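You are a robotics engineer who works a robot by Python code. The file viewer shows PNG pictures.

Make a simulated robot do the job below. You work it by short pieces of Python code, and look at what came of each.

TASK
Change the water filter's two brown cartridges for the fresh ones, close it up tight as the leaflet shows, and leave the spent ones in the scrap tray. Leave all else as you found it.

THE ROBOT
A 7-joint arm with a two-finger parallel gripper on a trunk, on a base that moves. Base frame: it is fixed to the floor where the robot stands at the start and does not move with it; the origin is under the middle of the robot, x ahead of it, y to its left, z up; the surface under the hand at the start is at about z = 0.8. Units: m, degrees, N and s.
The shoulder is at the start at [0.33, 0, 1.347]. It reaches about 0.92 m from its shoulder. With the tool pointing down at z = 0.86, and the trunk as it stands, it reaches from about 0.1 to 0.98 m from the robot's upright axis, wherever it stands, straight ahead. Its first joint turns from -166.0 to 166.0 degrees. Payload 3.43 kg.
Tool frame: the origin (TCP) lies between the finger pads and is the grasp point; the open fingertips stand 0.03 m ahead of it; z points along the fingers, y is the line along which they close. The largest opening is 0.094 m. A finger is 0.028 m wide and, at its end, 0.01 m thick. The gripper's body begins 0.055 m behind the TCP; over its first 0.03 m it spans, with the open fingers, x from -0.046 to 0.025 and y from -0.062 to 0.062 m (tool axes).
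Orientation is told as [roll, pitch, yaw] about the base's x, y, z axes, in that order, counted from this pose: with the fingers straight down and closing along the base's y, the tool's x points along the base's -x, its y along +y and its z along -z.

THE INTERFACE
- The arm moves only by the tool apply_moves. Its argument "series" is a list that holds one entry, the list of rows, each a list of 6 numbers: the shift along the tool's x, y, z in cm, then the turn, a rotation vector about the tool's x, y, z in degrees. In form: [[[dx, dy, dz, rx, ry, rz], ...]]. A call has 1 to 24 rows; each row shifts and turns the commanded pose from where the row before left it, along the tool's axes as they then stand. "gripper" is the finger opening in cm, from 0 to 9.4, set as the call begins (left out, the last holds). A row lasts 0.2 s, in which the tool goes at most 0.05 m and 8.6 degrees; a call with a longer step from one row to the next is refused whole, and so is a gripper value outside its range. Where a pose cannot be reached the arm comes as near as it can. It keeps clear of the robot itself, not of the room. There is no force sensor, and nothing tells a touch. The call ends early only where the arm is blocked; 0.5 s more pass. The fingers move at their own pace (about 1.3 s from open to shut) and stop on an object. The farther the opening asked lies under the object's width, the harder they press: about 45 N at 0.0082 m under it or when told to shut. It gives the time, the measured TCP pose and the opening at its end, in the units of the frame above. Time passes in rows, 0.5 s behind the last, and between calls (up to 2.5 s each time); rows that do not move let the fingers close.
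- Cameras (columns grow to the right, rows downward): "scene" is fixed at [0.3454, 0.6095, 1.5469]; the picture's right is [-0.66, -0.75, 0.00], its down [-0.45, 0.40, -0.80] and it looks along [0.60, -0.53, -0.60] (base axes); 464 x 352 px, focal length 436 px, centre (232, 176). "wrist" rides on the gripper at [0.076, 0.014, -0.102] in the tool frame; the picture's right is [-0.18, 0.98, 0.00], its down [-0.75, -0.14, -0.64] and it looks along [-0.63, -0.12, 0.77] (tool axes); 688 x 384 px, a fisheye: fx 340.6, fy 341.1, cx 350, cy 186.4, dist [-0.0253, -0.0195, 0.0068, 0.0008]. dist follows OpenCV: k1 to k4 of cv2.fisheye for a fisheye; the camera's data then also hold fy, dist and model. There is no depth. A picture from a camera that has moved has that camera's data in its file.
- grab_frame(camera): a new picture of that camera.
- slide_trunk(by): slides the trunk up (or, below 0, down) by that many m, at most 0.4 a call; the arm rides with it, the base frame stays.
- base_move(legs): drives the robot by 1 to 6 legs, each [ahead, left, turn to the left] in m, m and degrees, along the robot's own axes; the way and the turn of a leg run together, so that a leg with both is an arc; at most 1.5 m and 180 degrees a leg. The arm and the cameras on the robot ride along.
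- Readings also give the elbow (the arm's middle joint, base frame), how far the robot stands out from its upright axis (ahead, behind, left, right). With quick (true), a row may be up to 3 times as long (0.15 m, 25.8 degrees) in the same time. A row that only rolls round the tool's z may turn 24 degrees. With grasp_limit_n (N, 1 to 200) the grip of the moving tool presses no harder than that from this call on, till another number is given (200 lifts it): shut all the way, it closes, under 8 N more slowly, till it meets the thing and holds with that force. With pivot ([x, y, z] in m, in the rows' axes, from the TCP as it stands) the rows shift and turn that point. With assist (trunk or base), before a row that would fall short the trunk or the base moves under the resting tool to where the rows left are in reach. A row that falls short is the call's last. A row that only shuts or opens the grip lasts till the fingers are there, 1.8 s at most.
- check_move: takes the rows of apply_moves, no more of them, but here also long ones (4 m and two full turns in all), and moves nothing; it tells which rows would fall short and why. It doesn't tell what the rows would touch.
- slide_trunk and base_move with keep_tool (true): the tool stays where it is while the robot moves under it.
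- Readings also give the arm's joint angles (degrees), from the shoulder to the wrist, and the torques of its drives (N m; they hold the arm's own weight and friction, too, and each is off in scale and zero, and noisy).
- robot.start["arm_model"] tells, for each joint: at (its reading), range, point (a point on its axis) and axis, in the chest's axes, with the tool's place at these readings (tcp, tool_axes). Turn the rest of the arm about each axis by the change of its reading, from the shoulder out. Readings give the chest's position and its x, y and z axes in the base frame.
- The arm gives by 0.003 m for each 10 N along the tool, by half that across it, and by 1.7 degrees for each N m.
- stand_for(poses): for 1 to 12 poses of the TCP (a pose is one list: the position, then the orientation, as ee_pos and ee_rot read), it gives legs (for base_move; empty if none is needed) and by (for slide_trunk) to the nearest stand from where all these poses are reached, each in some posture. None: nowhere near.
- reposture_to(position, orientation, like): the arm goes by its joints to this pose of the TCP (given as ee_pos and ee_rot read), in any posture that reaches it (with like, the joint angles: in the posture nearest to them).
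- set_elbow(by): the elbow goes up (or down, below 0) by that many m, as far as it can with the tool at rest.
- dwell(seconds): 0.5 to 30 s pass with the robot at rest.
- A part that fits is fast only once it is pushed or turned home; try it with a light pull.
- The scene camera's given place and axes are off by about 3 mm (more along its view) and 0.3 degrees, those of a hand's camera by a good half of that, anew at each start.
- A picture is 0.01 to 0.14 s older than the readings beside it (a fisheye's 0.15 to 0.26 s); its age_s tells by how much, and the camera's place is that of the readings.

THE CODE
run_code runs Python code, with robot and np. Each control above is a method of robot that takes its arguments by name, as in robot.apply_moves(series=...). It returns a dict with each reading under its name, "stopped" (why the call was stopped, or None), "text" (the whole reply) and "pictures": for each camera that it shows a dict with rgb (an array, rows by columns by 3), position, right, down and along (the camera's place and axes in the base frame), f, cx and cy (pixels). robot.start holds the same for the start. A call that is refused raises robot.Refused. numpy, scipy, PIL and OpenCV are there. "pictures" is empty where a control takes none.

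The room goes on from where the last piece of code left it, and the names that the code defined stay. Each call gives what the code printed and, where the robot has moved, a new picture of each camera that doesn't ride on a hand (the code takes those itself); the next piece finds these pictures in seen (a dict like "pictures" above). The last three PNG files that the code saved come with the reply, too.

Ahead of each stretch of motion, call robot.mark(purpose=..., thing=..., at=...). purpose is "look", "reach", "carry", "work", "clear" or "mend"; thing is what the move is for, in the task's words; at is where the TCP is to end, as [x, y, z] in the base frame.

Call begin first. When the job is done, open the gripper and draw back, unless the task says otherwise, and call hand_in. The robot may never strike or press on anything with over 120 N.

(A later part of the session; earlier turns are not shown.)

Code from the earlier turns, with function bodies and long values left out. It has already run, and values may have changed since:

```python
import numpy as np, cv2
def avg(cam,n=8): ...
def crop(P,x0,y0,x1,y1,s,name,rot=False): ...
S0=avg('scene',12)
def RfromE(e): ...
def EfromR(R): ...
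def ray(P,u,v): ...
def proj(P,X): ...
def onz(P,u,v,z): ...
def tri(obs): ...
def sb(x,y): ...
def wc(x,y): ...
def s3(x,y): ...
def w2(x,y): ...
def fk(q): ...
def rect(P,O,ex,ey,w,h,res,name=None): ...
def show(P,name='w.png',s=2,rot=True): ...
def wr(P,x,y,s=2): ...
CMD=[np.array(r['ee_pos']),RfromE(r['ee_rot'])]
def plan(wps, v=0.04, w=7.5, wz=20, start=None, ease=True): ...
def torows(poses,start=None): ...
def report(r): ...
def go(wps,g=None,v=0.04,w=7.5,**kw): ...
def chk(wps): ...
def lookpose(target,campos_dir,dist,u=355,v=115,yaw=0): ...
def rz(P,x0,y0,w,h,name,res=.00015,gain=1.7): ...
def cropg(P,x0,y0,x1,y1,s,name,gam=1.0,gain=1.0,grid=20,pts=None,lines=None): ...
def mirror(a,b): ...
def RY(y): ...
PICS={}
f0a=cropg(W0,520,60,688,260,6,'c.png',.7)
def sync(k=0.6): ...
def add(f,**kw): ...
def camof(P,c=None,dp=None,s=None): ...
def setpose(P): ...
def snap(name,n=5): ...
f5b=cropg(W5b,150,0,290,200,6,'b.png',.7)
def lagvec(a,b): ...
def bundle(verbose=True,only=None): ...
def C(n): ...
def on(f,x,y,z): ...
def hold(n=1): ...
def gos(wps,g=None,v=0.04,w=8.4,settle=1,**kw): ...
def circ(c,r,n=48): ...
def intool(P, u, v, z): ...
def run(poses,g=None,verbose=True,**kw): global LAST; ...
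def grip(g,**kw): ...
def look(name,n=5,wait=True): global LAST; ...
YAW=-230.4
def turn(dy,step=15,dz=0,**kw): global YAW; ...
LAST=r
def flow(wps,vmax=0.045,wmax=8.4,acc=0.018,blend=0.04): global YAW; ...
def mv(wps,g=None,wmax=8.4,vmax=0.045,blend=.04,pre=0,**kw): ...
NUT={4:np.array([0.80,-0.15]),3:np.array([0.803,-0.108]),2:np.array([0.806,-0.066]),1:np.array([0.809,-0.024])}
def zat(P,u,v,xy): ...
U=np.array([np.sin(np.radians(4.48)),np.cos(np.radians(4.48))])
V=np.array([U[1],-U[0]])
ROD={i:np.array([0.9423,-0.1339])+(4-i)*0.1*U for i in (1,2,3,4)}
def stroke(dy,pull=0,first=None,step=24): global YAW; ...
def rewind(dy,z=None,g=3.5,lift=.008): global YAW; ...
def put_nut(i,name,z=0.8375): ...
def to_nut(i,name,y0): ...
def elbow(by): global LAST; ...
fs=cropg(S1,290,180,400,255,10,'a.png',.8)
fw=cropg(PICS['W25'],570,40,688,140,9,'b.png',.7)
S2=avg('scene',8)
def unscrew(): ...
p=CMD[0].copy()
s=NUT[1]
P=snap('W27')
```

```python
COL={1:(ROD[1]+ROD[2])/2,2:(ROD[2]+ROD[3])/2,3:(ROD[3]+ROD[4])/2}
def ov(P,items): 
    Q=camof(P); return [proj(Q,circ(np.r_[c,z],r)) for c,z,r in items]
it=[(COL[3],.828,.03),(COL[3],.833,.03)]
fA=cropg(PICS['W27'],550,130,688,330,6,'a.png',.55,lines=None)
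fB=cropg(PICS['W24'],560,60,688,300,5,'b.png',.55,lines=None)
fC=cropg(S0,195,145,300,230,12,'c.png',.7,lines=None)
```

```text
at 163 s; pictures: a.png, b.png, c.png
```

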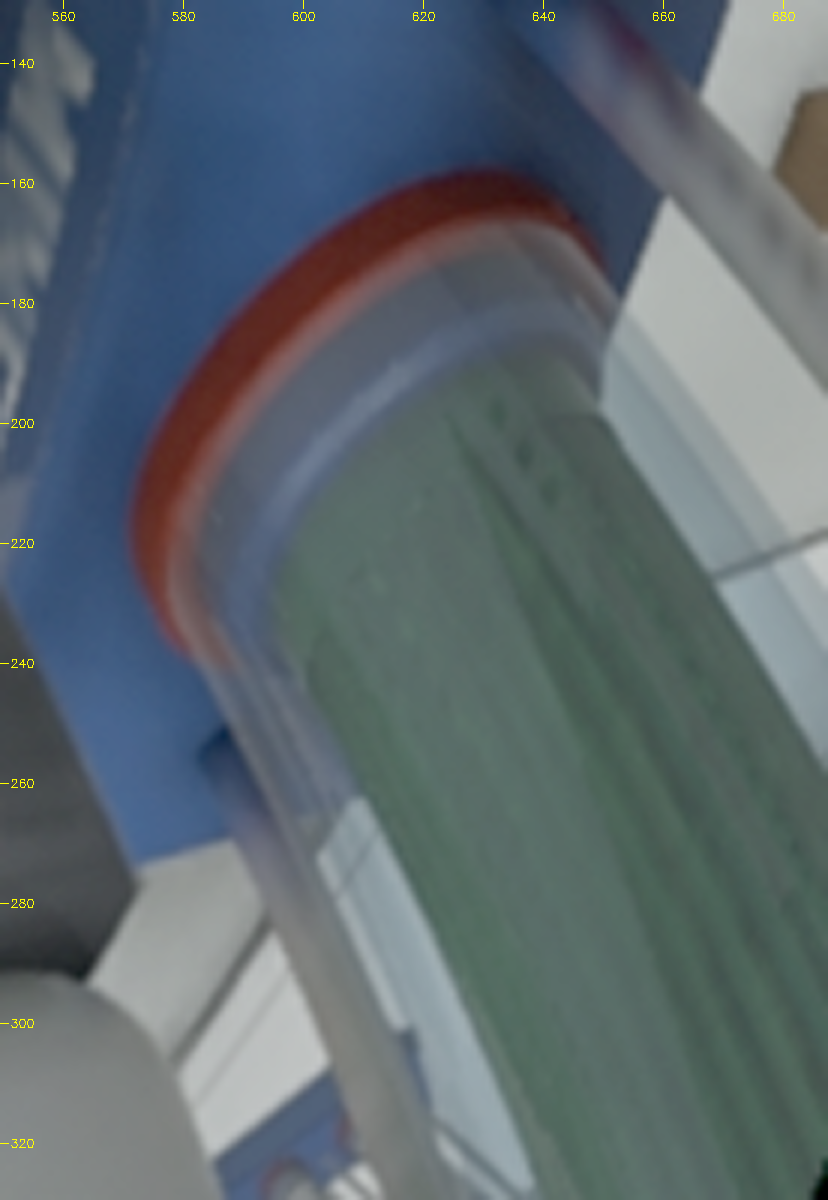

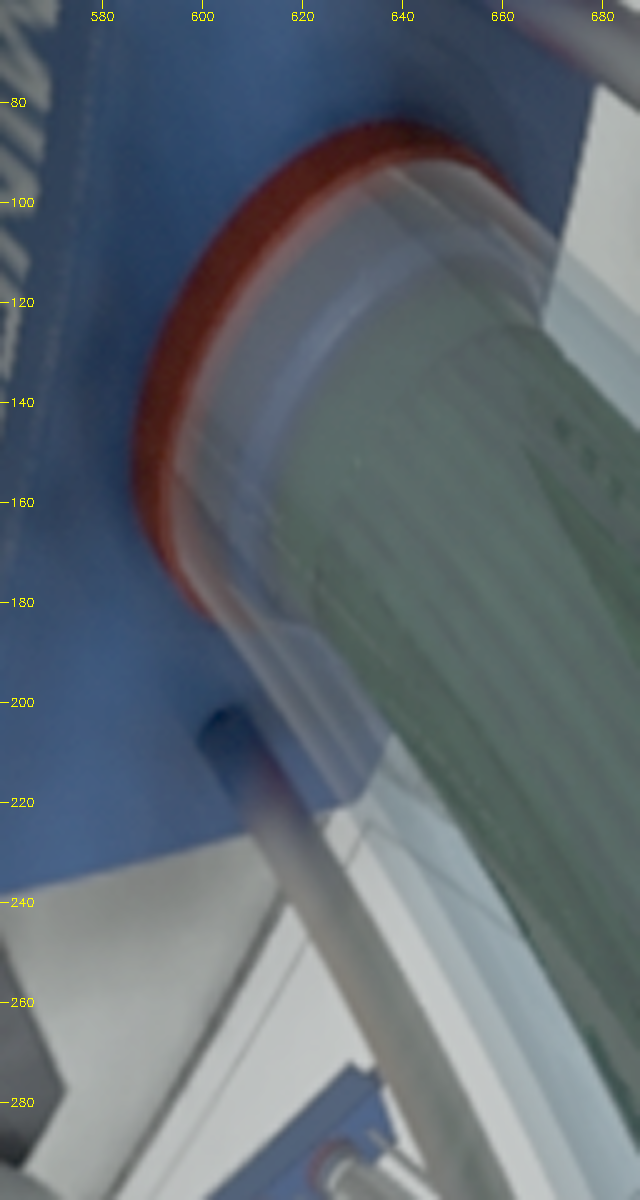

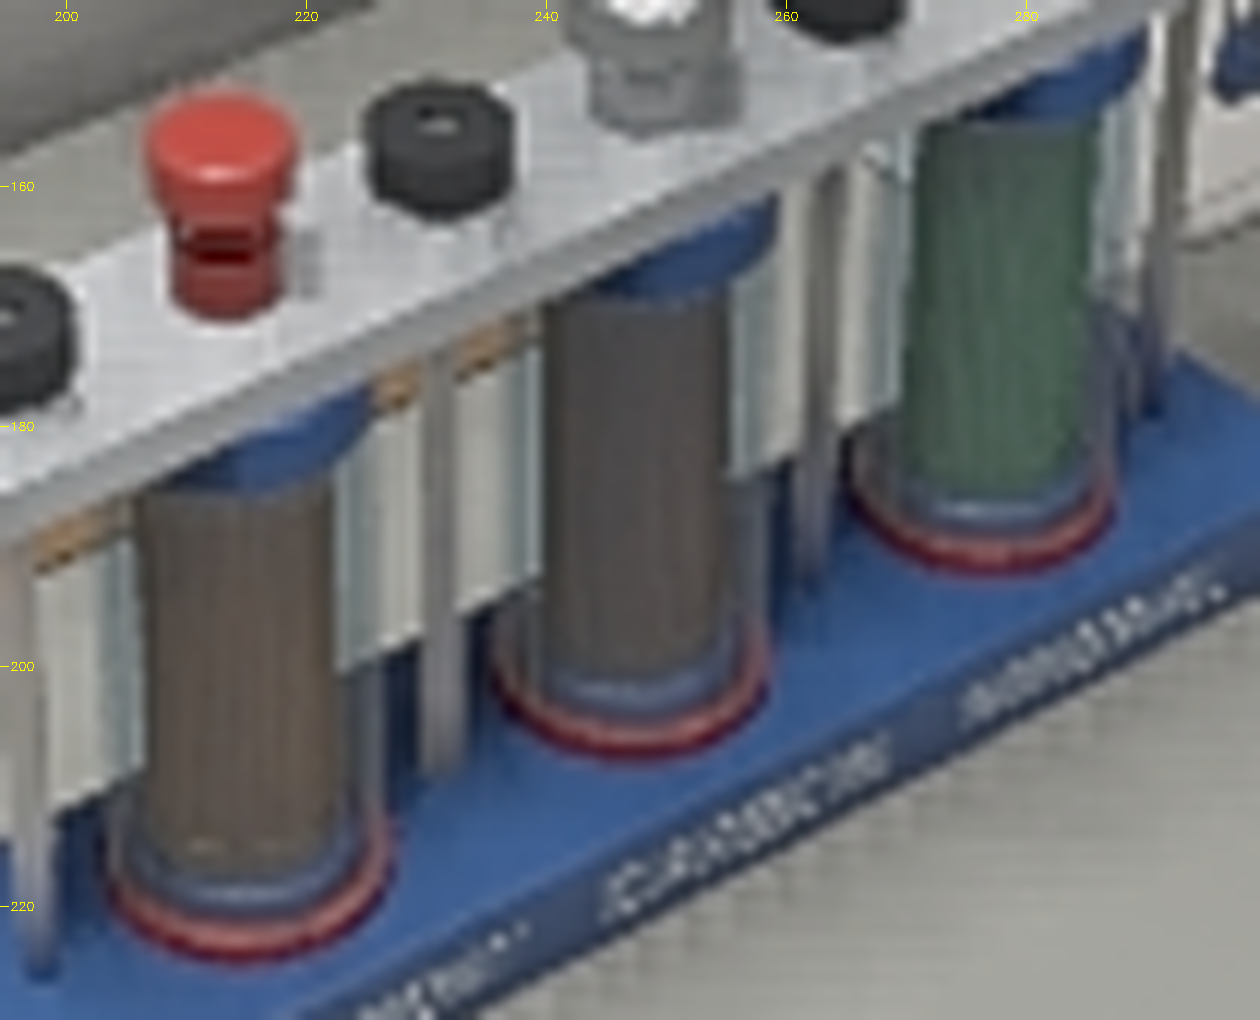

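```python
def tang(f,x,y,c):
    P,u,v=f(x,y); o,d=ray(camof(P),u,v); t=((c-o[:2])@d[:2])/(d[:2]@d[:2]); X=o+t*d; n=np.array([-d[1],d[0]]);n/=np.linalg.norm(n)
    return round(float((X[:2]-c)@n*1000),1),round(X[2],4)
def oncyl(f,x,y,c,r):
    P,u,v=f(x,y); o,d=ray(camof(P),u,v); q=o[:2]-c; a=d[:2]@d[:2]; b=q@d[:2]; D=b*b-a*(q@q-r*r)
    return round(o[2]+d[2]*(-b-np.sqrt(max(D,0)))/a,4)
c=COL[3]
print('tube',tang(fA,828,570,c),tang(fA,625,312,c),tang(fA,215,690,c),tang(fB,330,812,c),tang(fB,640,320,c),tang(fB,575,1190,c))
print('tube inner',tang(fA,800,590,c),tang(fB,640,355,c))
print('cart',tang(fA,716,575,c),tang(fA,365,797,c),tang(fA,535,1190,c),tang(fB,392,735,c),tang(fB,640,433,c))
print('boss',tang(fA,605,370,c),tang(fB,250,610,c),tang(fB,546,300,c))
print('ring',tang(fA,180,645,c),tang(fA,590,235,c),tang(fB,185,600,c),tang(fB,500,175,c))
print('ring bottom',oncyl(fA,250,293,c,.030),'tube bottom',oncyl(fA,290,322,c,.028),'boss top',oncyl(fA,345,410,c,.0225),'cart bottom',oncyl(fA,360,445,c,.019))
c=COL[1]
print('cap',tang(fC,374,410,c),[oncyl(fC,235,495,c,r) for r in (.023,.026,.028)])
print('cap W0',tang(f0a,580,858,c),tang(f0a,470,875,c),[oncyl(f0a,525,832,c,r) for r in (.023,.026,.028)])
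```

```text
tube (29.7, np.float64(0.8768)) (28.3, np.float64(0.8425)) (-27.3, np.float64(0.8425)) (-30.0, np.float64(0.8656)) (27.2, np.float64(0.8589)) (-26.6, np.float64(0.9113))
tube inner (26.5, np.float64(0.8758)) (24.6, np.float64(0.8606))
cart (20.7, np.float64(0.8682)) (-19.0, np.float64(0.861)) (-19.3, np.float64(0.9029)) (-20.4, np.float64(0.8634)) (19.0, np.float64(0.8646))
boss (23.1, np.float64(0.8447)) (-25.0, np.float64(0.8411)) (21.9, np.float64(0.8473))
ring (-28.3, np.float64(0.8361)) (30.4, np.float64(0.8341)) (-30.1, np.float64(0.8349)) (28.9, np.float64(0.8355))
ring bottom 0.828 tube bottom 0.8319 boss top 0.8393 cart bottom 0.841
cap (-27.6, np.float64(0.9447)) [np.float64(0.9427), np.float64(0.9451), np.float64(0.9466)]
cap W0 (27.0, np.float64(0.9546)) (-5.9, np.float64(0.9315)) [np.float64(0.943), np.float64(0.9456), np.float64(0.9471)]
at 163 s; pictures: none, as the robot has not moved
```

```python
CMD[0]=CMD[0]+[0,0,-0.0005]
p=CMD[0].copy(); c=COL[2]
robot.mark(purpose='reach',thing='top bar of the water filter',at=[*c,0.9945])
mv([([p[0],p[1],0.95],None),([0.86,0.0,1.07],-94.48),([*c,1.07],None),([*c,0.9945],None,.02)],g=6.6,blend=.035)
P=look('W28')
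def box(c,a,b,z): return np.array([np.r_[c+sa*a*U+sb*b*V,z] for sa,sb in [(1,1),(1,-1),(-1,-1),(-1,1),(1,1)]])
def dens(L,n=30): return np.vstack([np.linspace(L[i],L[i+1],n) for i in range(len(L)-1)])
Q=camof(P)
f=cropg(P,220,0,480,250,4,'a.png',.7,lines=[proj(Q,dens(box(c,.168,.025,.9735))),proj(Q,circ(np.r_[ROD[2],.9905],.0033)),proj(Q,circ(np.r_[c,1.005],.0163))])
```

```text
t 166.3 pos [0.9538, 0.016, 0.9955] rot [-0.3, 0.0, -94.4] gap 0.0663 err mm [-0.2  0.4  1. ] deg [0.  0.3 0.1] stop None
   q [-55.0, 75.7, 103.6, 111.9, -71.6, -83.3, 34.5] tq [-0.37, 17.58, -8.74, 4.57, -0.8, -0.04, -0.1]
   rows 12 elbow [0.8169, 0.3105, 1.2519] chest z 1.3509
W28 tcp [0.954  0.016  0.9958] [ -0.15  -0.07 -94.08] -cmd [-0.1  0.3  1.3]
at 167 s; pictures: scene, a.png
```

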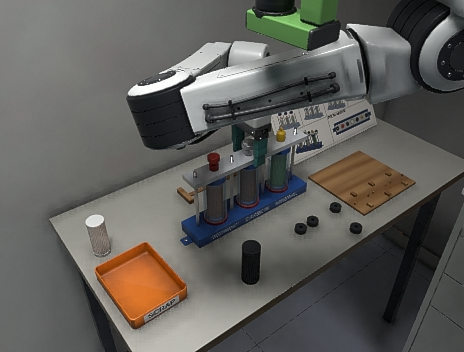

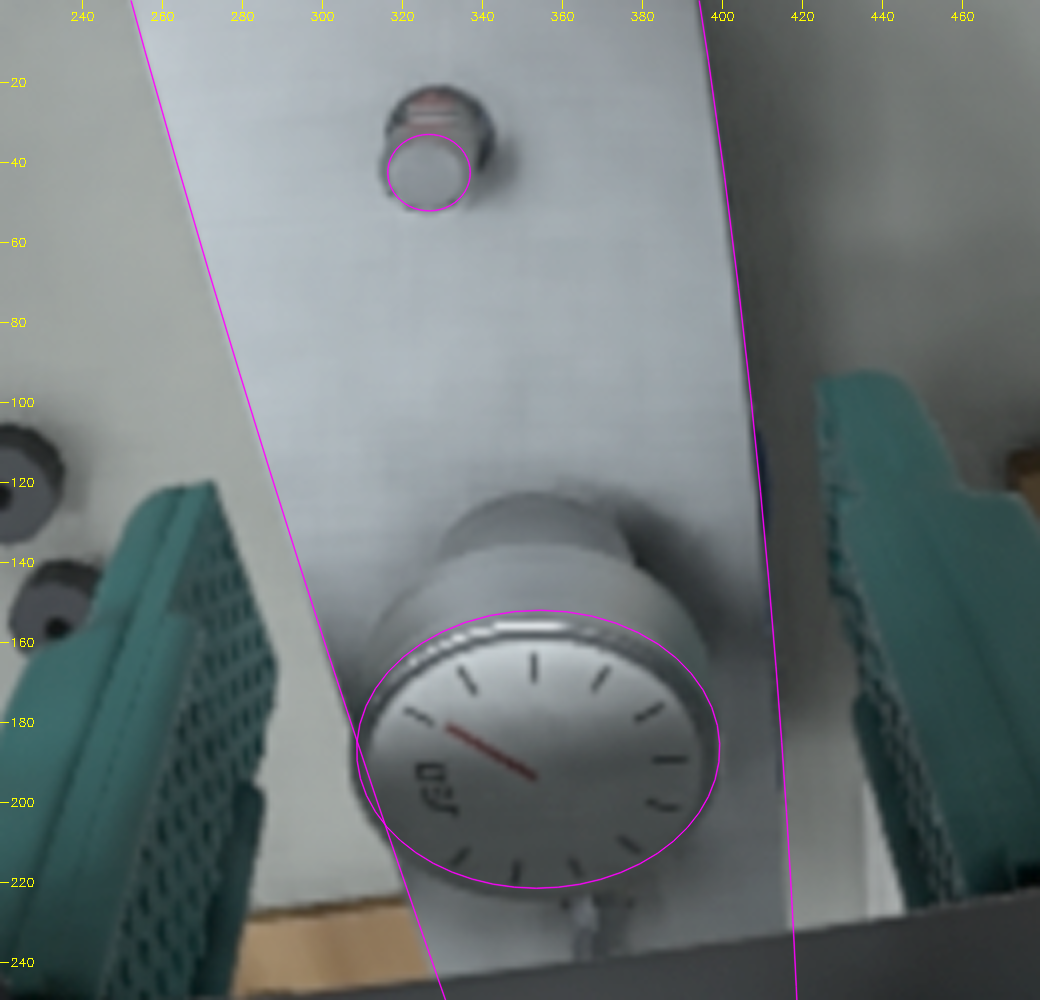

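```python
cs=[on(f5b,*xy,.812) for xy in [(176,1033),(182,993),(420,1100),(427,1057),(248,225),(260,162),(562,293),(575,228)]]
print(np.array(cs)); REST=np.mean(cs,0); print(REST)
robot.mark(purpose='carry',thing='top bar of the water filter',at=[*REST[:2],0.845])
go([(CMD[0]-[0,0,.0013],None)]+[(CMD[0]-[0,0,.0013],None)],g=0)
grip(0)
P=snap('W29'); BAR_GRIP=CMD[0].copy()
f=cropg(P,220,0,480,250,3,'a.png',.7)
mv([(CMD[0]+[0,0,.012],None,.005)])
P=look('W30'); f=cropg(P,220,0,480,250,3,'b.png',.7)
```

```text
[[ 1.1333  0.1078  0.812 ]
 [ 1.1309  0.0951  0.812 ]
 [ 1.0697  0.1123  0.812 ]
 [ 1.0682  0.0987  0.812 ]
 [ 1.1174 -0.0909  0.812 ]
 [ 1.1161 -0.1036  0.812 ]
 [ 1.0534 -0.0862  0.812 ]
 [ 1.0528 -0.099   0.812 ]]
[1.0927 0.0043 0.812 ]
t 168.6 pos [0.9545, 0.0155, 0.9937] rot [-0.3, 0.0, -94.4] gap 0.0494 err mm [ 0.5 -0.1  0.5] deg [0.  0.3 0.1] stop None
   q [-55.0, 75.5, 103.8, 111.9, -71.5, -83.2, 34.5] tq [-0.83, 18.22, -10.18, 3.94, -0.99, -0.06, 0.0]
t 168.9 pos [0.9545, 0.0155, 0.9937] rot [-0.3, 0.0, -94.4] gap 0.0494 err mm [ 0.5 -0.1  0.5] deg [0.  0.3 0.1] stop None
   q [-55.0, 75.5, 103.8, 111.9, -71.5, -83.2, 34.5] tq [-0.33, 18.69, -9.76, 4.3, -1.0, -0.09, 0.01]
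W29 tcp [0.9546 0.017  0.9944] [ -0.17  -0.04 -94.13] -cmd [0.5 1.3 1.2]
t 170.0 pos [0.9546, 0.0156, 1.0068] rot [-0.3, 0.0, -94.4] gap 0.0494 err mm [ 0.6 -0.   1.6] deg [0.  0.3 0.1] stop None
   q [-55.1, 76.4, 102.5, 112.7, -72.8, -84.2, 34.3] tq [-0.63, 18.35, -10.29, 3.55, -1.09, -0.03, 0.01]
   rows 3 elbow [0.8187, 0.3115, 1.2568] chest z 1.3508
W30 tcp [0.955  0.016  1.0068] [ -0.22  -0.05 -94.08] -cmd [1.  0.4 1.6]
at 170 s; pictures: scene, a.png, b.png
```

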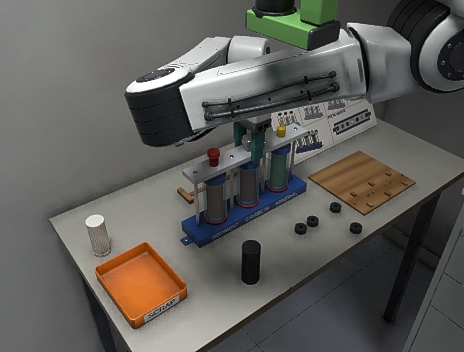

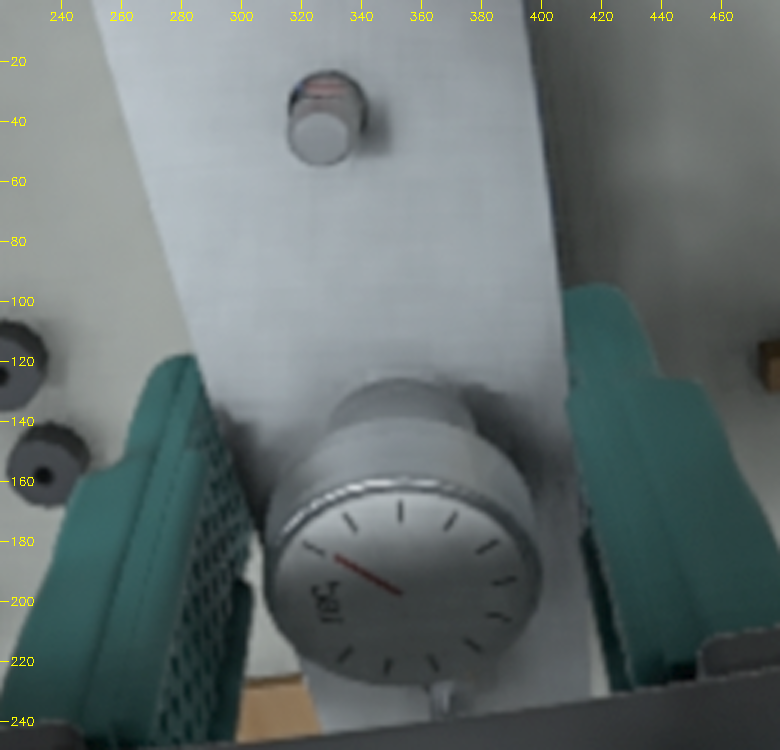

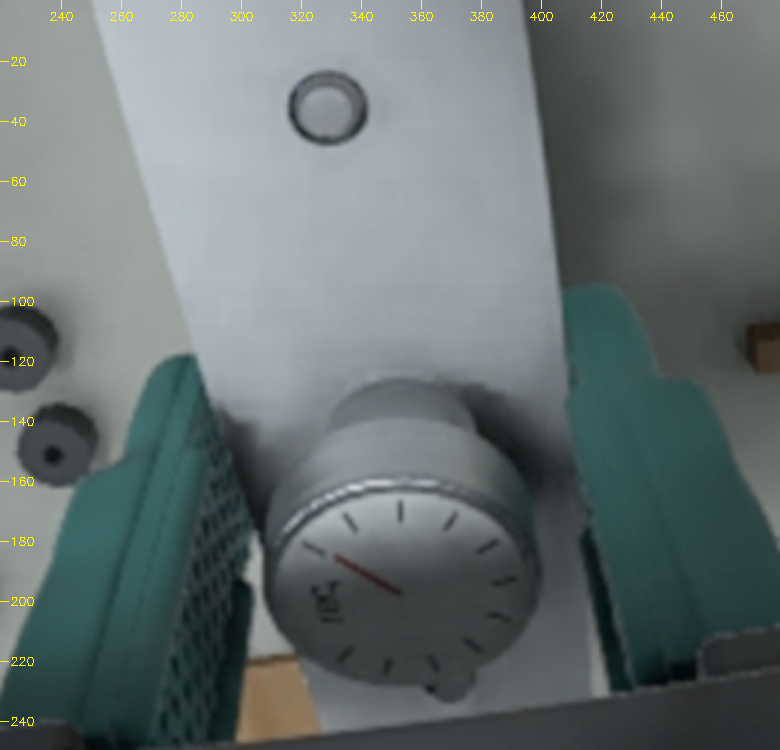

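```python
b=on(f5b,199,963,.8); print(b,zat(*f5b(182,993),b)); b=on(f5b,436,1027,.8); print(b,zat(*f5b(427,1057),b))
CMD[0]=CMD[0]+[0.0005,0.0002,0.001]
p=CMD[0].copy(); RB=np.array([1.0935,0.014])
mv([(p+[0,0,.045],None,.01),([1.075,0.014,1.055],None,.035),([*RB,0.99],None,.035),([*RB,0.853],None,.035)],blend=.03)
P=look('W31'); show(P)
```

```text
[1.1313 0.0953 0.8   ] [1.1311 0.0954 0.8117]
[1.0695 0.0997 0.8   ] [1.0686 0.1    0.8106]
t 173.7 pos [1.0922, 0.0143, 0.8544] rot [-0.3, 0.0, -94.4] gap 0.0494 err mm [-1.3  0.3  1.4] deg [0.  0.3 0.1] stop None
   q [-38.5, 64.1, 102.2, 67.8, -69.3, -70.3, 58.5] tq [-0.44, 22.93, -9.48, 4.51, -0.98, 0.01, -0.06]
   rows 14 elbow [0.863, 0.2163, 1.1833] chest z 1.3514
W31 tcp [1.0932 0.0139 0.8519] [ -0.06  -0.04 -94.11] -cmd [-0.3 -0.1 -1.1]
at 174 s; pictures: scene, w.png
```

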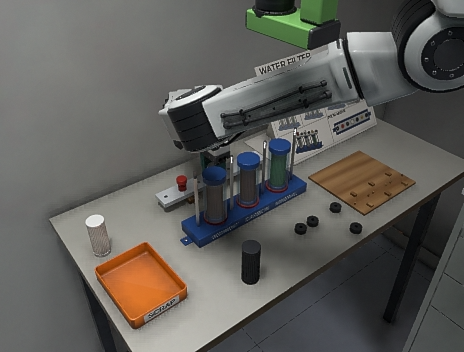

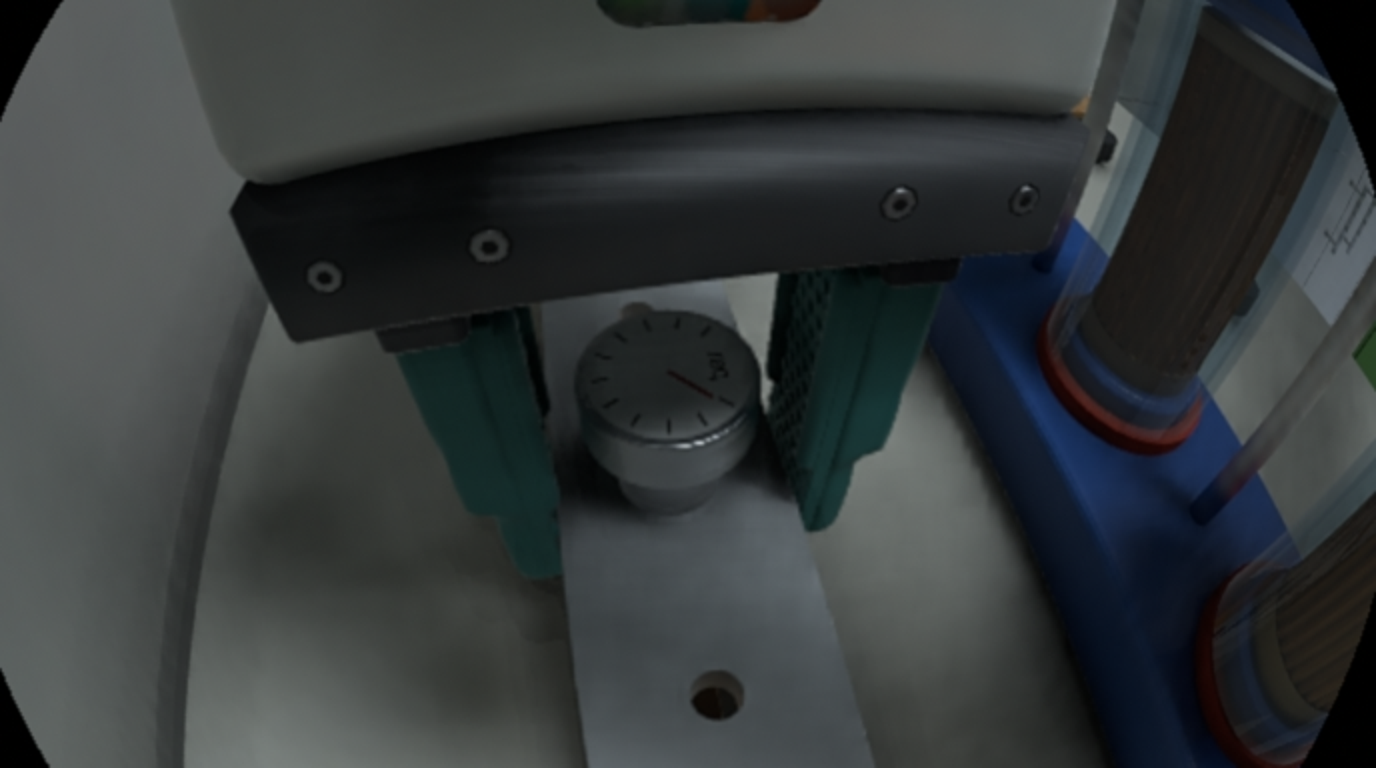

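```python
mv([([*RB,0.8432],None,.006)])
P=snap('W32'); BAR_REST=(CMD[0].copy(),YAW)
robot.mark(purpose='clear',thing='top bar of the water filter',at=[*RB,0.92])
grip(7.2)
P=snap('W33'); f=cropg(P,220,0,480,250,3,'b.png',.7)
c=COL[2]
robot.mark(purpose='reach',thing='middle tube with its cap',at=[*c,0.948])
mv([([*RB,0.99],None),([1.05,0.015,1.04],None),([*c,1.04],None),([*c,0.948],None,.025)],blend=.03)
P=look('W34')
f=cropg(P,200,0,500,260,4,'a.png',.7,lines=ov(P,[(c,.962,.0275),(ROD[2],.9905,.0035),(ROD[3],.9905,.0035)]))
```

```text
t 174.8 pos [1.0928, 0.0131, 0.8448] rot [-0.3, 0.0, -94.4] gap 0.0494 err mm [-0.7 -0.9  1.6] deg [0.  0.3 0.1] stop None
   q [-38.0, 63.2, 102.1, 66.2, -69.0, -69.5, 59.3] tq [-0.72, 21.62, -8.26, 3.65, -0.83, 0.0, -0.03]
   rows 2 elbow [0.861, 0.2117, 1.179] chest z 1.352
W32 tcp [1.0933 0.0137 0.8447] [ -0.1   -0.11 -94.09] -cmd [-0.2 -0.3  1.5]
t 175.8 pos [1.0913, 0.0149, 0.8427] rot [-0.3, 0.0, -94.4] gap 0.0725 err mm [-2.2  0.9 -0.5] deg [0.  0.3 0.1] stop None
   q [-38.1, 63.1, 102.1, 66.2, -68.9, -69.4, 59.4] tq [-0.99, 21.34, -8.58, 3.97, -0.82, 0.02, -0.04]
W33 tcp [1.0932 0.0144 0.8427] [ -0.07  -0.09 -94.14] -cmd [-0.3  0.4 -0.5]
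t 178.4 pos [0.9532, 0.0152, 0.9478] rot [-0.3, 0.0, -94.4] gap 0.0725 err mm [-0.8 -0.4 -0.2] deg [0.  0.3 0.1] stop None
   q [-54.9, 72.0, 107.7, 108.4, -67.2, -80.0, 35.9] tq [0.0, 17.73, -8.94, 4.35, -0.82, 0.0, -0.03]
   rows 11 elbow [0.8115, 0.3044, 1.2274] chest z 1.3505
W34 tcp [0.9537 0.0142 0.9472] [ -0.1   -0.05 -94.18] -cmd [-0.3 -1.5 -0.8]
at 179 s; pictures: scene, b.png, a.png
```

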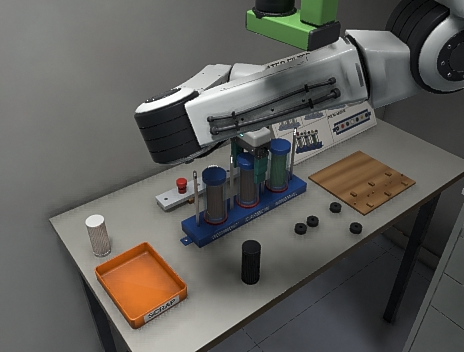

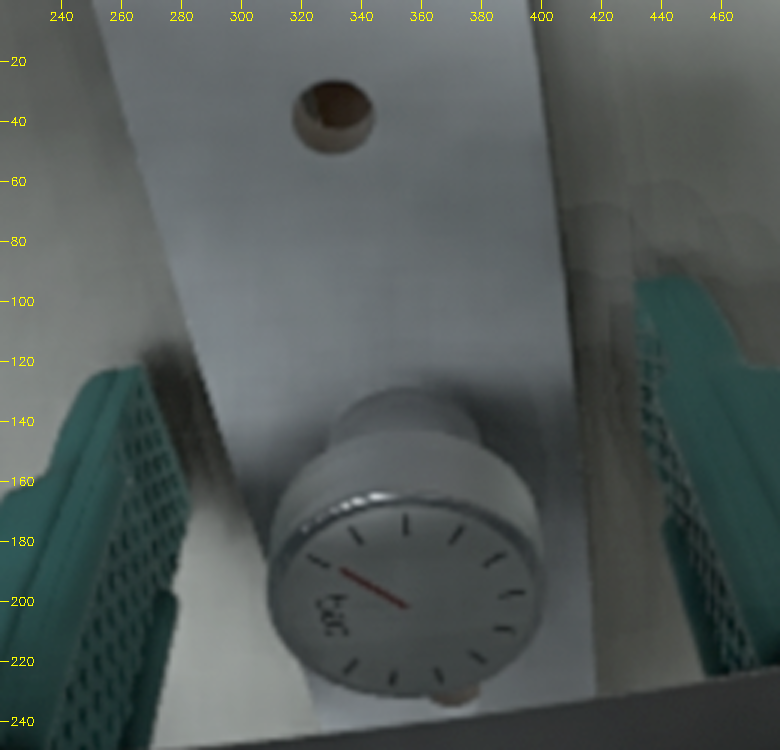

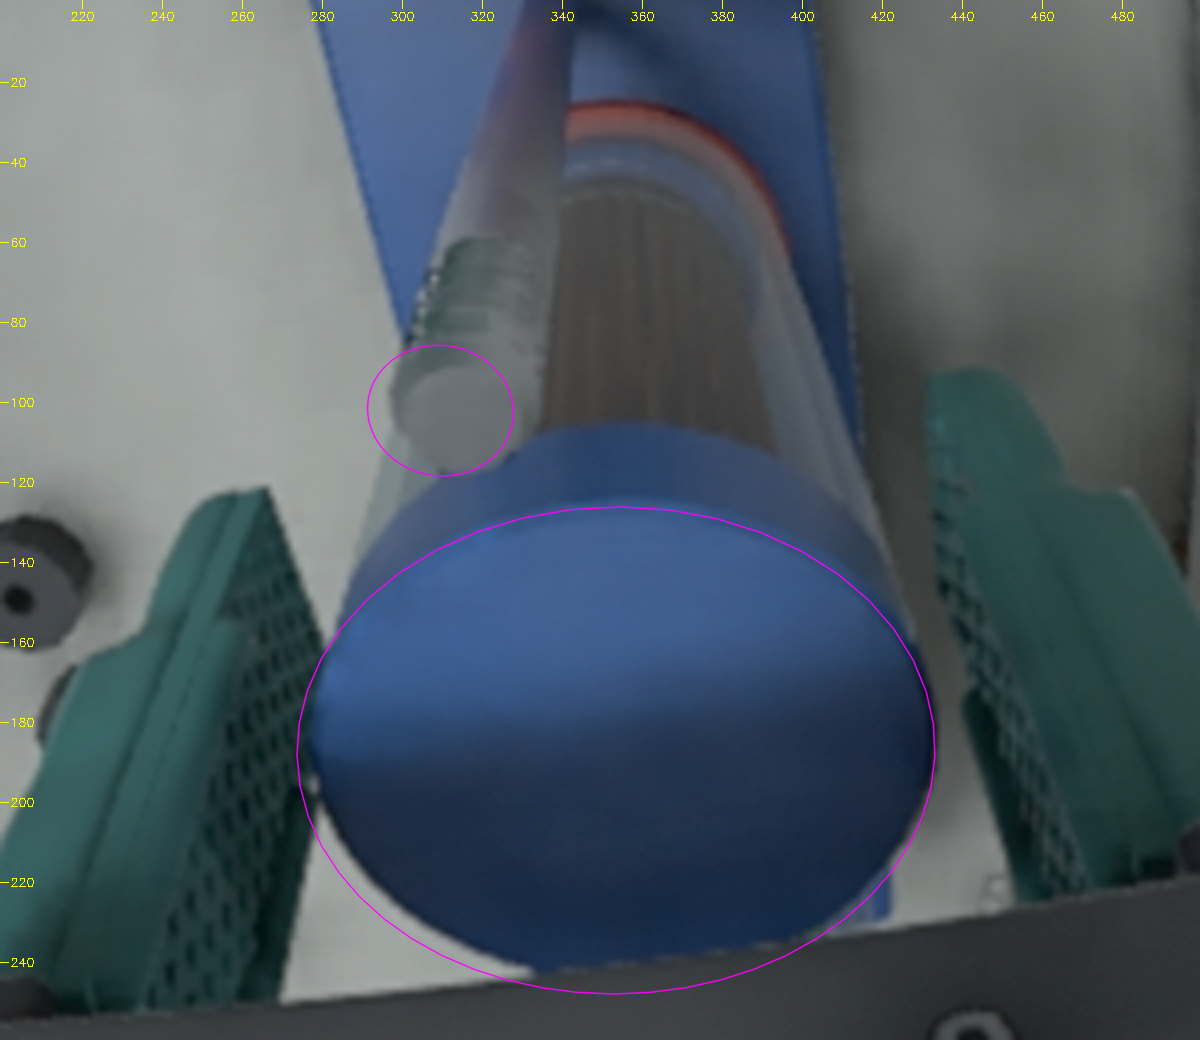

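```python
TUBE={2:np.array([0.835,0.03]),1:np.array([0.845,0.105])}
robot.mark(purpose='carry',thing='middle tube with its cap',at=[*TUBE[2],0.916])
grip(0,grasp_limit_n=30)
P=snap('W35'); f=cropg(P,240,0,470,250,3,'a.png',.7)
mv([(CMD[0]+[0,0,.006],None,.003)])
P=look('W36'); f=cropg(P,240,0,470,250,3,'b.png',.7)
```

```text
t 180.8 pos [0.9531, 0.015, 0.9481] rot [-0.2, 0.0, -94.4] gap 0.0559 err mm [-0.9 -0.6  0.1] deg [0.  0.2 0.1] stop None
   q [-54.9, 72.0, 107.6, 108.5, -67.1, -80.0, 35.8] tq [-0.63, 16.51, -7.78, 3.66, -0.62, -0.04, -0.06]
W35 tcp [0.9535 0.0141 0.9475] [ -0.09  -0.05 -94.16] -cmd [-0.6 -1.5 -0.5]
t 181.6 pos [0.9534, 0.0148, 0.9527] rot [-0.2, 0.1, -94.4] gap 0.0559 err mm [-0.6 -0.8 -1.3] deg [0.1 0.2 0.1] stop None
   q [-54.9, 72.4, 107.2, 109.0, -67.5, -80.5, 35.6] tq [-0.4, 18.1, -9.19, 4.63, -1.1, -0.14, -0.03]
   rows 2 elbow [0.8118, 0.3068, 1.2285] chest z 1.3505
W36 tcp [0.9525 0.0161 0.9533] [ -0.    -0.02 -94.15] -cmd [-1.5  0.4 -0.7]
at 182 s; pictures: scene, a.png, b.png
```

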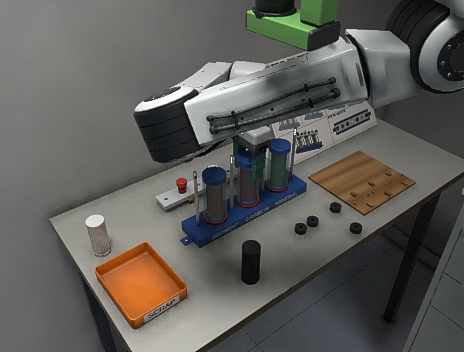

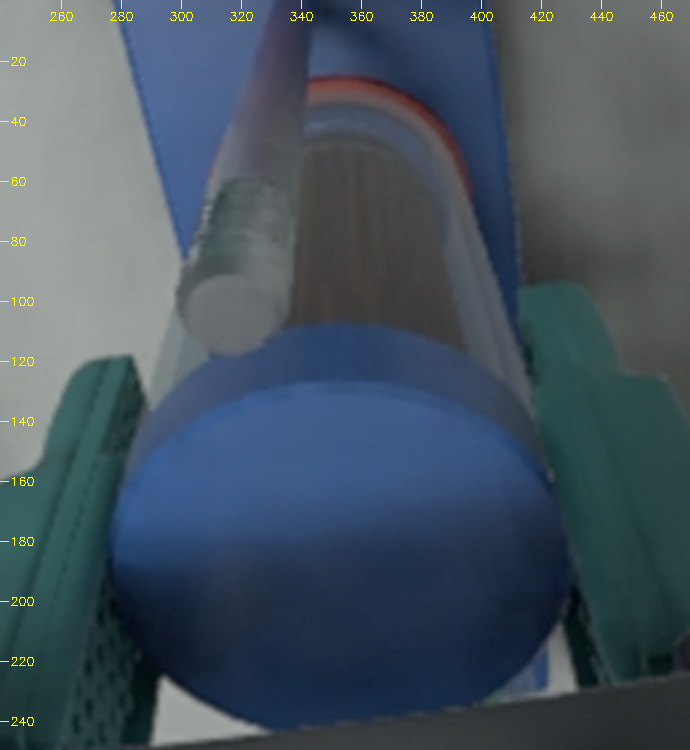

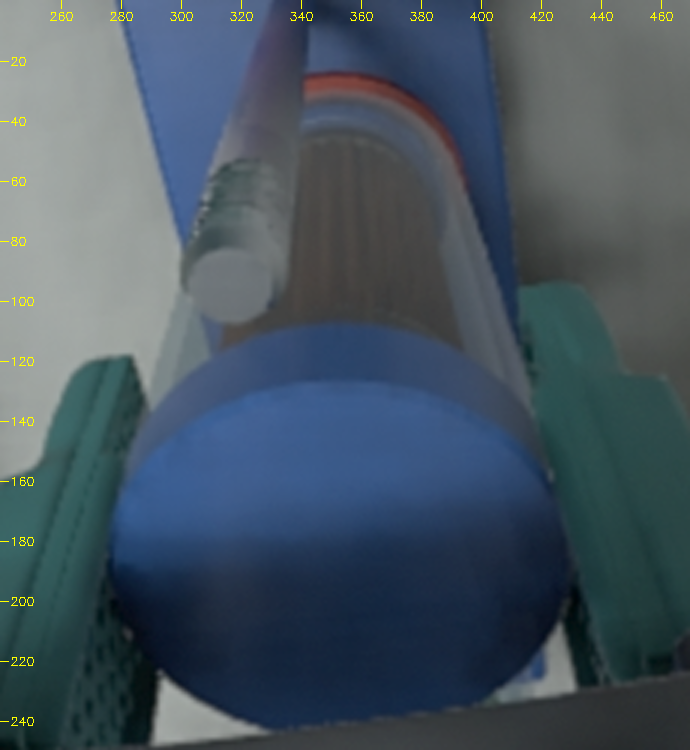

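```python
c=COL[2]; s=TUBE[2]
mv([([*c,1.085],None,.03),([s[0]+.01,s[1],1.075],None),([*s,0.94],None),([*s,0.9158],None,.012)],blend=.025)
robot.mark(purpose='clear',thing='middle tube with its cap',at=[*s,1.0])
grip(7.2)
P=snap('W37'); show(P)
S=avg('scene',6); fs=cropg(S,150,120,380,300,5,'a.png',.8)
```

```text
t 184.9 pos [0.8338, 0.0289, 0.9161] rot [-0.2, 0.1, -94.4] gap 0.0559 err mm [-1.2 -1.1  0.3] deg [0.1 0.2 0.1] stop None
   q [-66.2, 69.3, 120.8, 125.4, -54.9, -79.4, 25.9] tq [-1.43, 15.44, -7.01, 5.68, -0.93, 0.0, -0.03]
   rows 12 elbow [0.7466, 0.3359, 1.2026] chest z 1.3527
t 185.6 pos [0.832, 0.0296, 0.9158] rot [-0.2, 0.1, -94.4] gap 0.0718 err mm [-3.  -0.4  0. ] deg [0.1 0.2 0.1] stop None
   q [-66.4, 69.5, 120.9, 125.6, -54.9, -79.3, 25.9] tq [-0.69, 15.14, -6.93, 5.91, -0.92, -0.14, -0.06]
W37 tcp [0.8339 0.0307 0.9158] [ -0.02   0.   -94.1 ] -cmd [-1.1  0.7 -0. ]
at 186 s; pictures: scene, w.png, a.png
```

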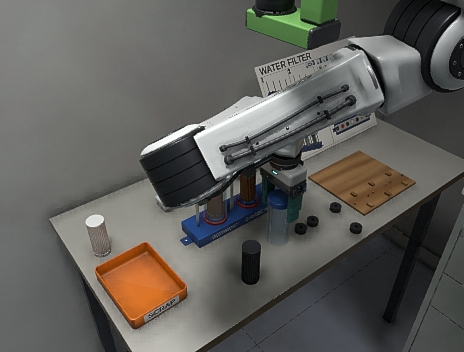

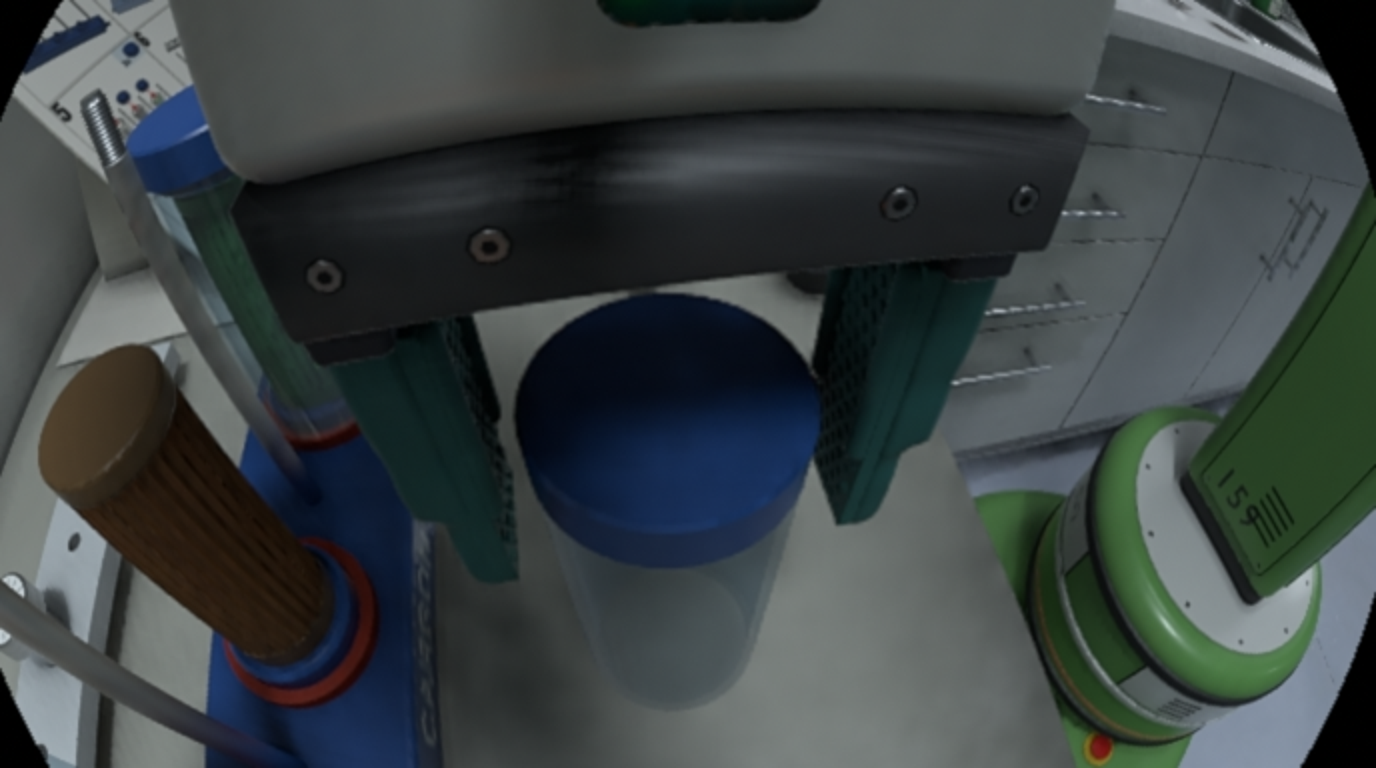

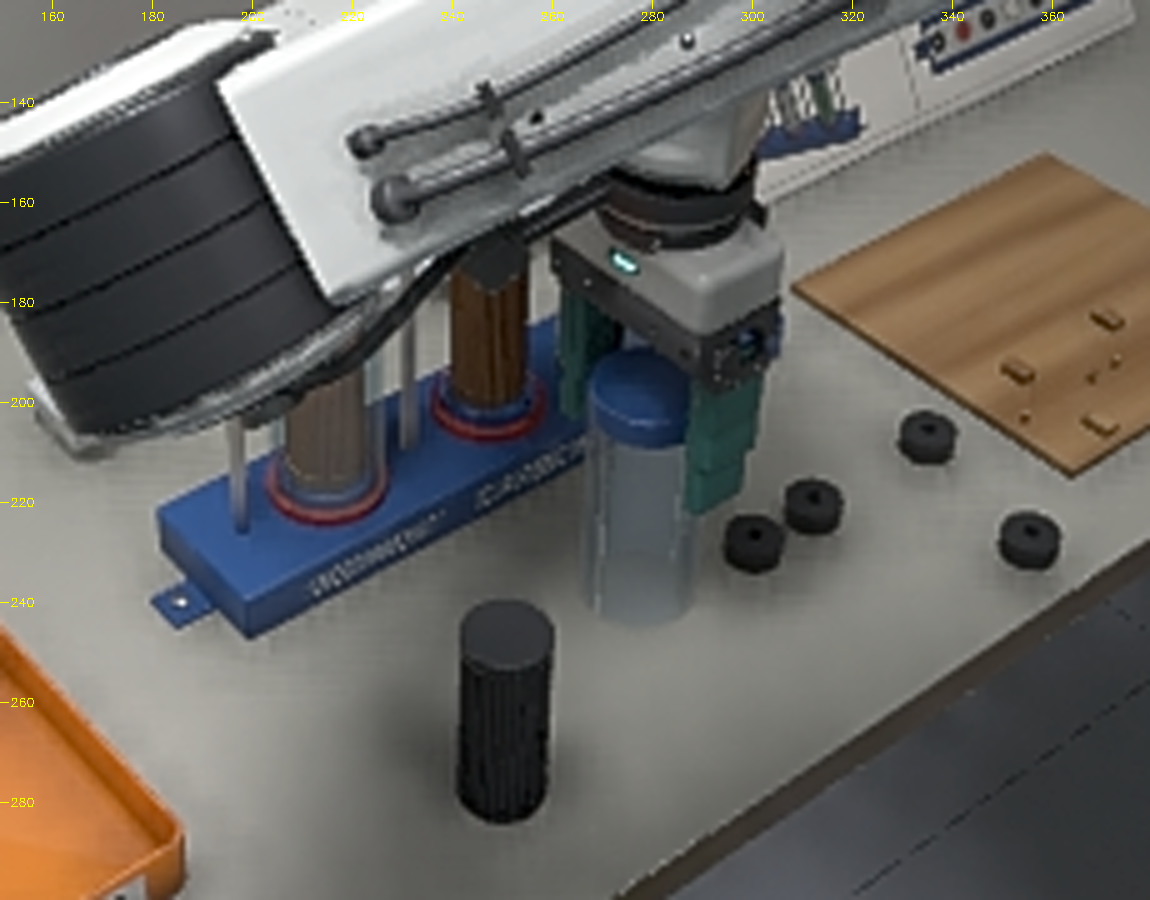

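```python
def syncp(P=None,k=.5):
    e=np.array(LAST['ee_pos'])-CMD[0]
    if P is not None: e=(e+P['tcp']-CMD[0])/2
    CMD[0]=CMD[0]+k*e
CMD[0]=CMD[0]+[-.001,-.0003,-.0002]; TUBE[2]=CMD[0][:2].copy()
p=CMD[0].copy(); c=COL[1]; s=TUBE[1]
robot.mark(purpose='reach',thing='left tube with its cap',at=[*c,0.948])
mv([([p[0],p[1],1.0],None),([0.885,0.085,1.04],None),([*c,1.04],None),([*c,0.948],None,.025)],blend=.03)
robot.mark(purpose='carry',thing='left tube with its cap',at=[*s,0.916])
grip(0)
P=snap('W38'); f=cropg(P,240,0,470,250,3,'a.png',.7,lines=ov(P,[(c,.961,.027),(ROD[1],.9905,.003)]))
```

```text
t 188.0 pos [0.9624, 0.1156, 0.9476] rot [-0.2, 0.0, -94.4] gap 0.0718 err mm [ 0.6  0.3 -0.4] deg [0.  0.2 0.1] stop None
   q [-67.3, 75.4, 109.0, 105.6, -70.3, -76.5, 51.1] tq [-1.1, 18.68, -8.39, 4.3, -0.77, 0.01, -0.05]
   rows 10 elbow [0.7502, 0.3521, 1.2448] chest z 1.3469
t 189.4 pos [0.962, 0.1152, 0.9478] rot [-0.3, 0.1, -94.4] gap 0.0563 err mm [ 0.2 -0.1 -0.2] deg [0.1 0.3 0.1] stop None
   q [-67.0, 75.3, 109.6, 105.2, -70.2, -75.9, 51.1] tq [-0.64, 19.29, -9.34, 4.05, -1.03, -0.12, -0.05]
W38 tcp [0.9621 0.1153 0.9478] [ -0.12   0.04 -94.29] -cmd [ 0.2  0.  -0.2]
at 189 s; pictures: scene, a.png
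```

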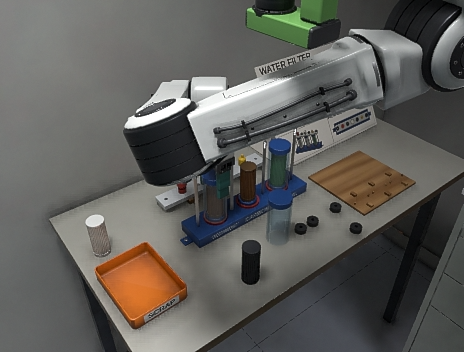

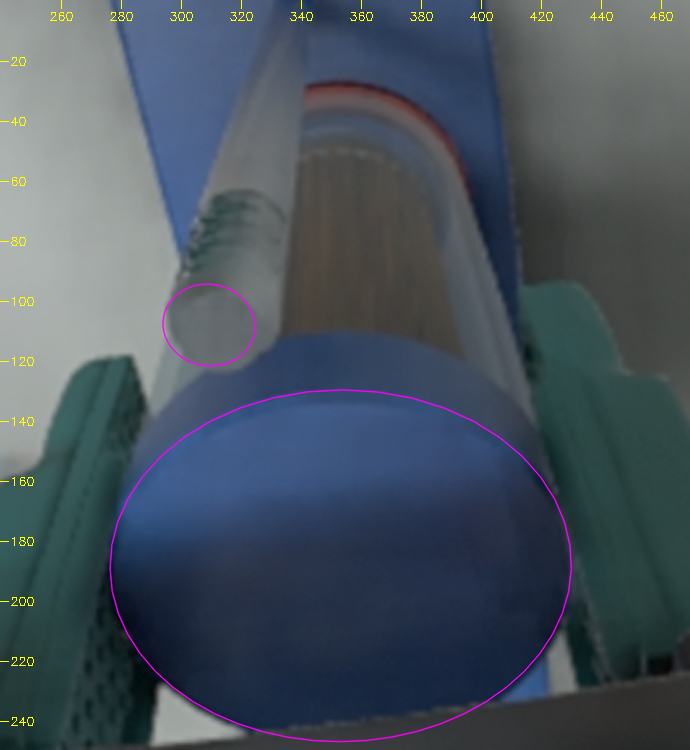

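```python
mv([([*c,0.965],None,.008),([*c,1.085],None,.03),([s[0]+.01,s[1],1.075],None),([*s,0.94],None),([*s,0.916],None,.012)],blend=.025)
robot.mark(purpose='clear',thing='left tube with its cap',at=[*s,1.0])
grip(7.2)
P=snap('W39'); show(P)
fw=cropg(P,500,10,688,260,4,'a.png',.6,lines=ov(P,[(COL[1],.934,.0197),(COL[1],.840,.0197),(COL[2],.934,.0197),(COL[1],.832,.03)]))
```

```text
t 192.5 pos [0.8458, 0.1035, 0.9171] rot [-0.3, 0.1, -94.4] gap 0.0563 err mm [ 0.8 -1.5  1.1] deg [0.1 0.3 0.1] stop None
   q [-80.1, 70.3, 119.2, 122.5, -57.2, -78.3, 43.2] tq [-0.74, 15.96, -7.91, 5.68, -0.97, -0.15, -0.11]
   rows 13 elbow [0.673, 0.3708, 1.2105] chest z 1.3526
t 193.3 pos [0.8461, 0.104, 0.9169] rot [-0.3, 0.1, -94.4] gap 0.0718 err mm [ 1.1 -1.   0.9] deg [0.1 0.3 0.1] stop None
   q [-80.1, 70.2, 119.3, 122.4, -57.1, -78.3, 43.3] tq [-0.83, 15.39, -7.54, 5.53, -0.89, -0.08, -0.07]
W39 tcp [0.8456 0.1037 0.9162] [ -0.2   -0.   -94.14] -cmd [ 0.6 -1.3  0.2]
at 193 s; pictures: scene, w.png, a.png
```

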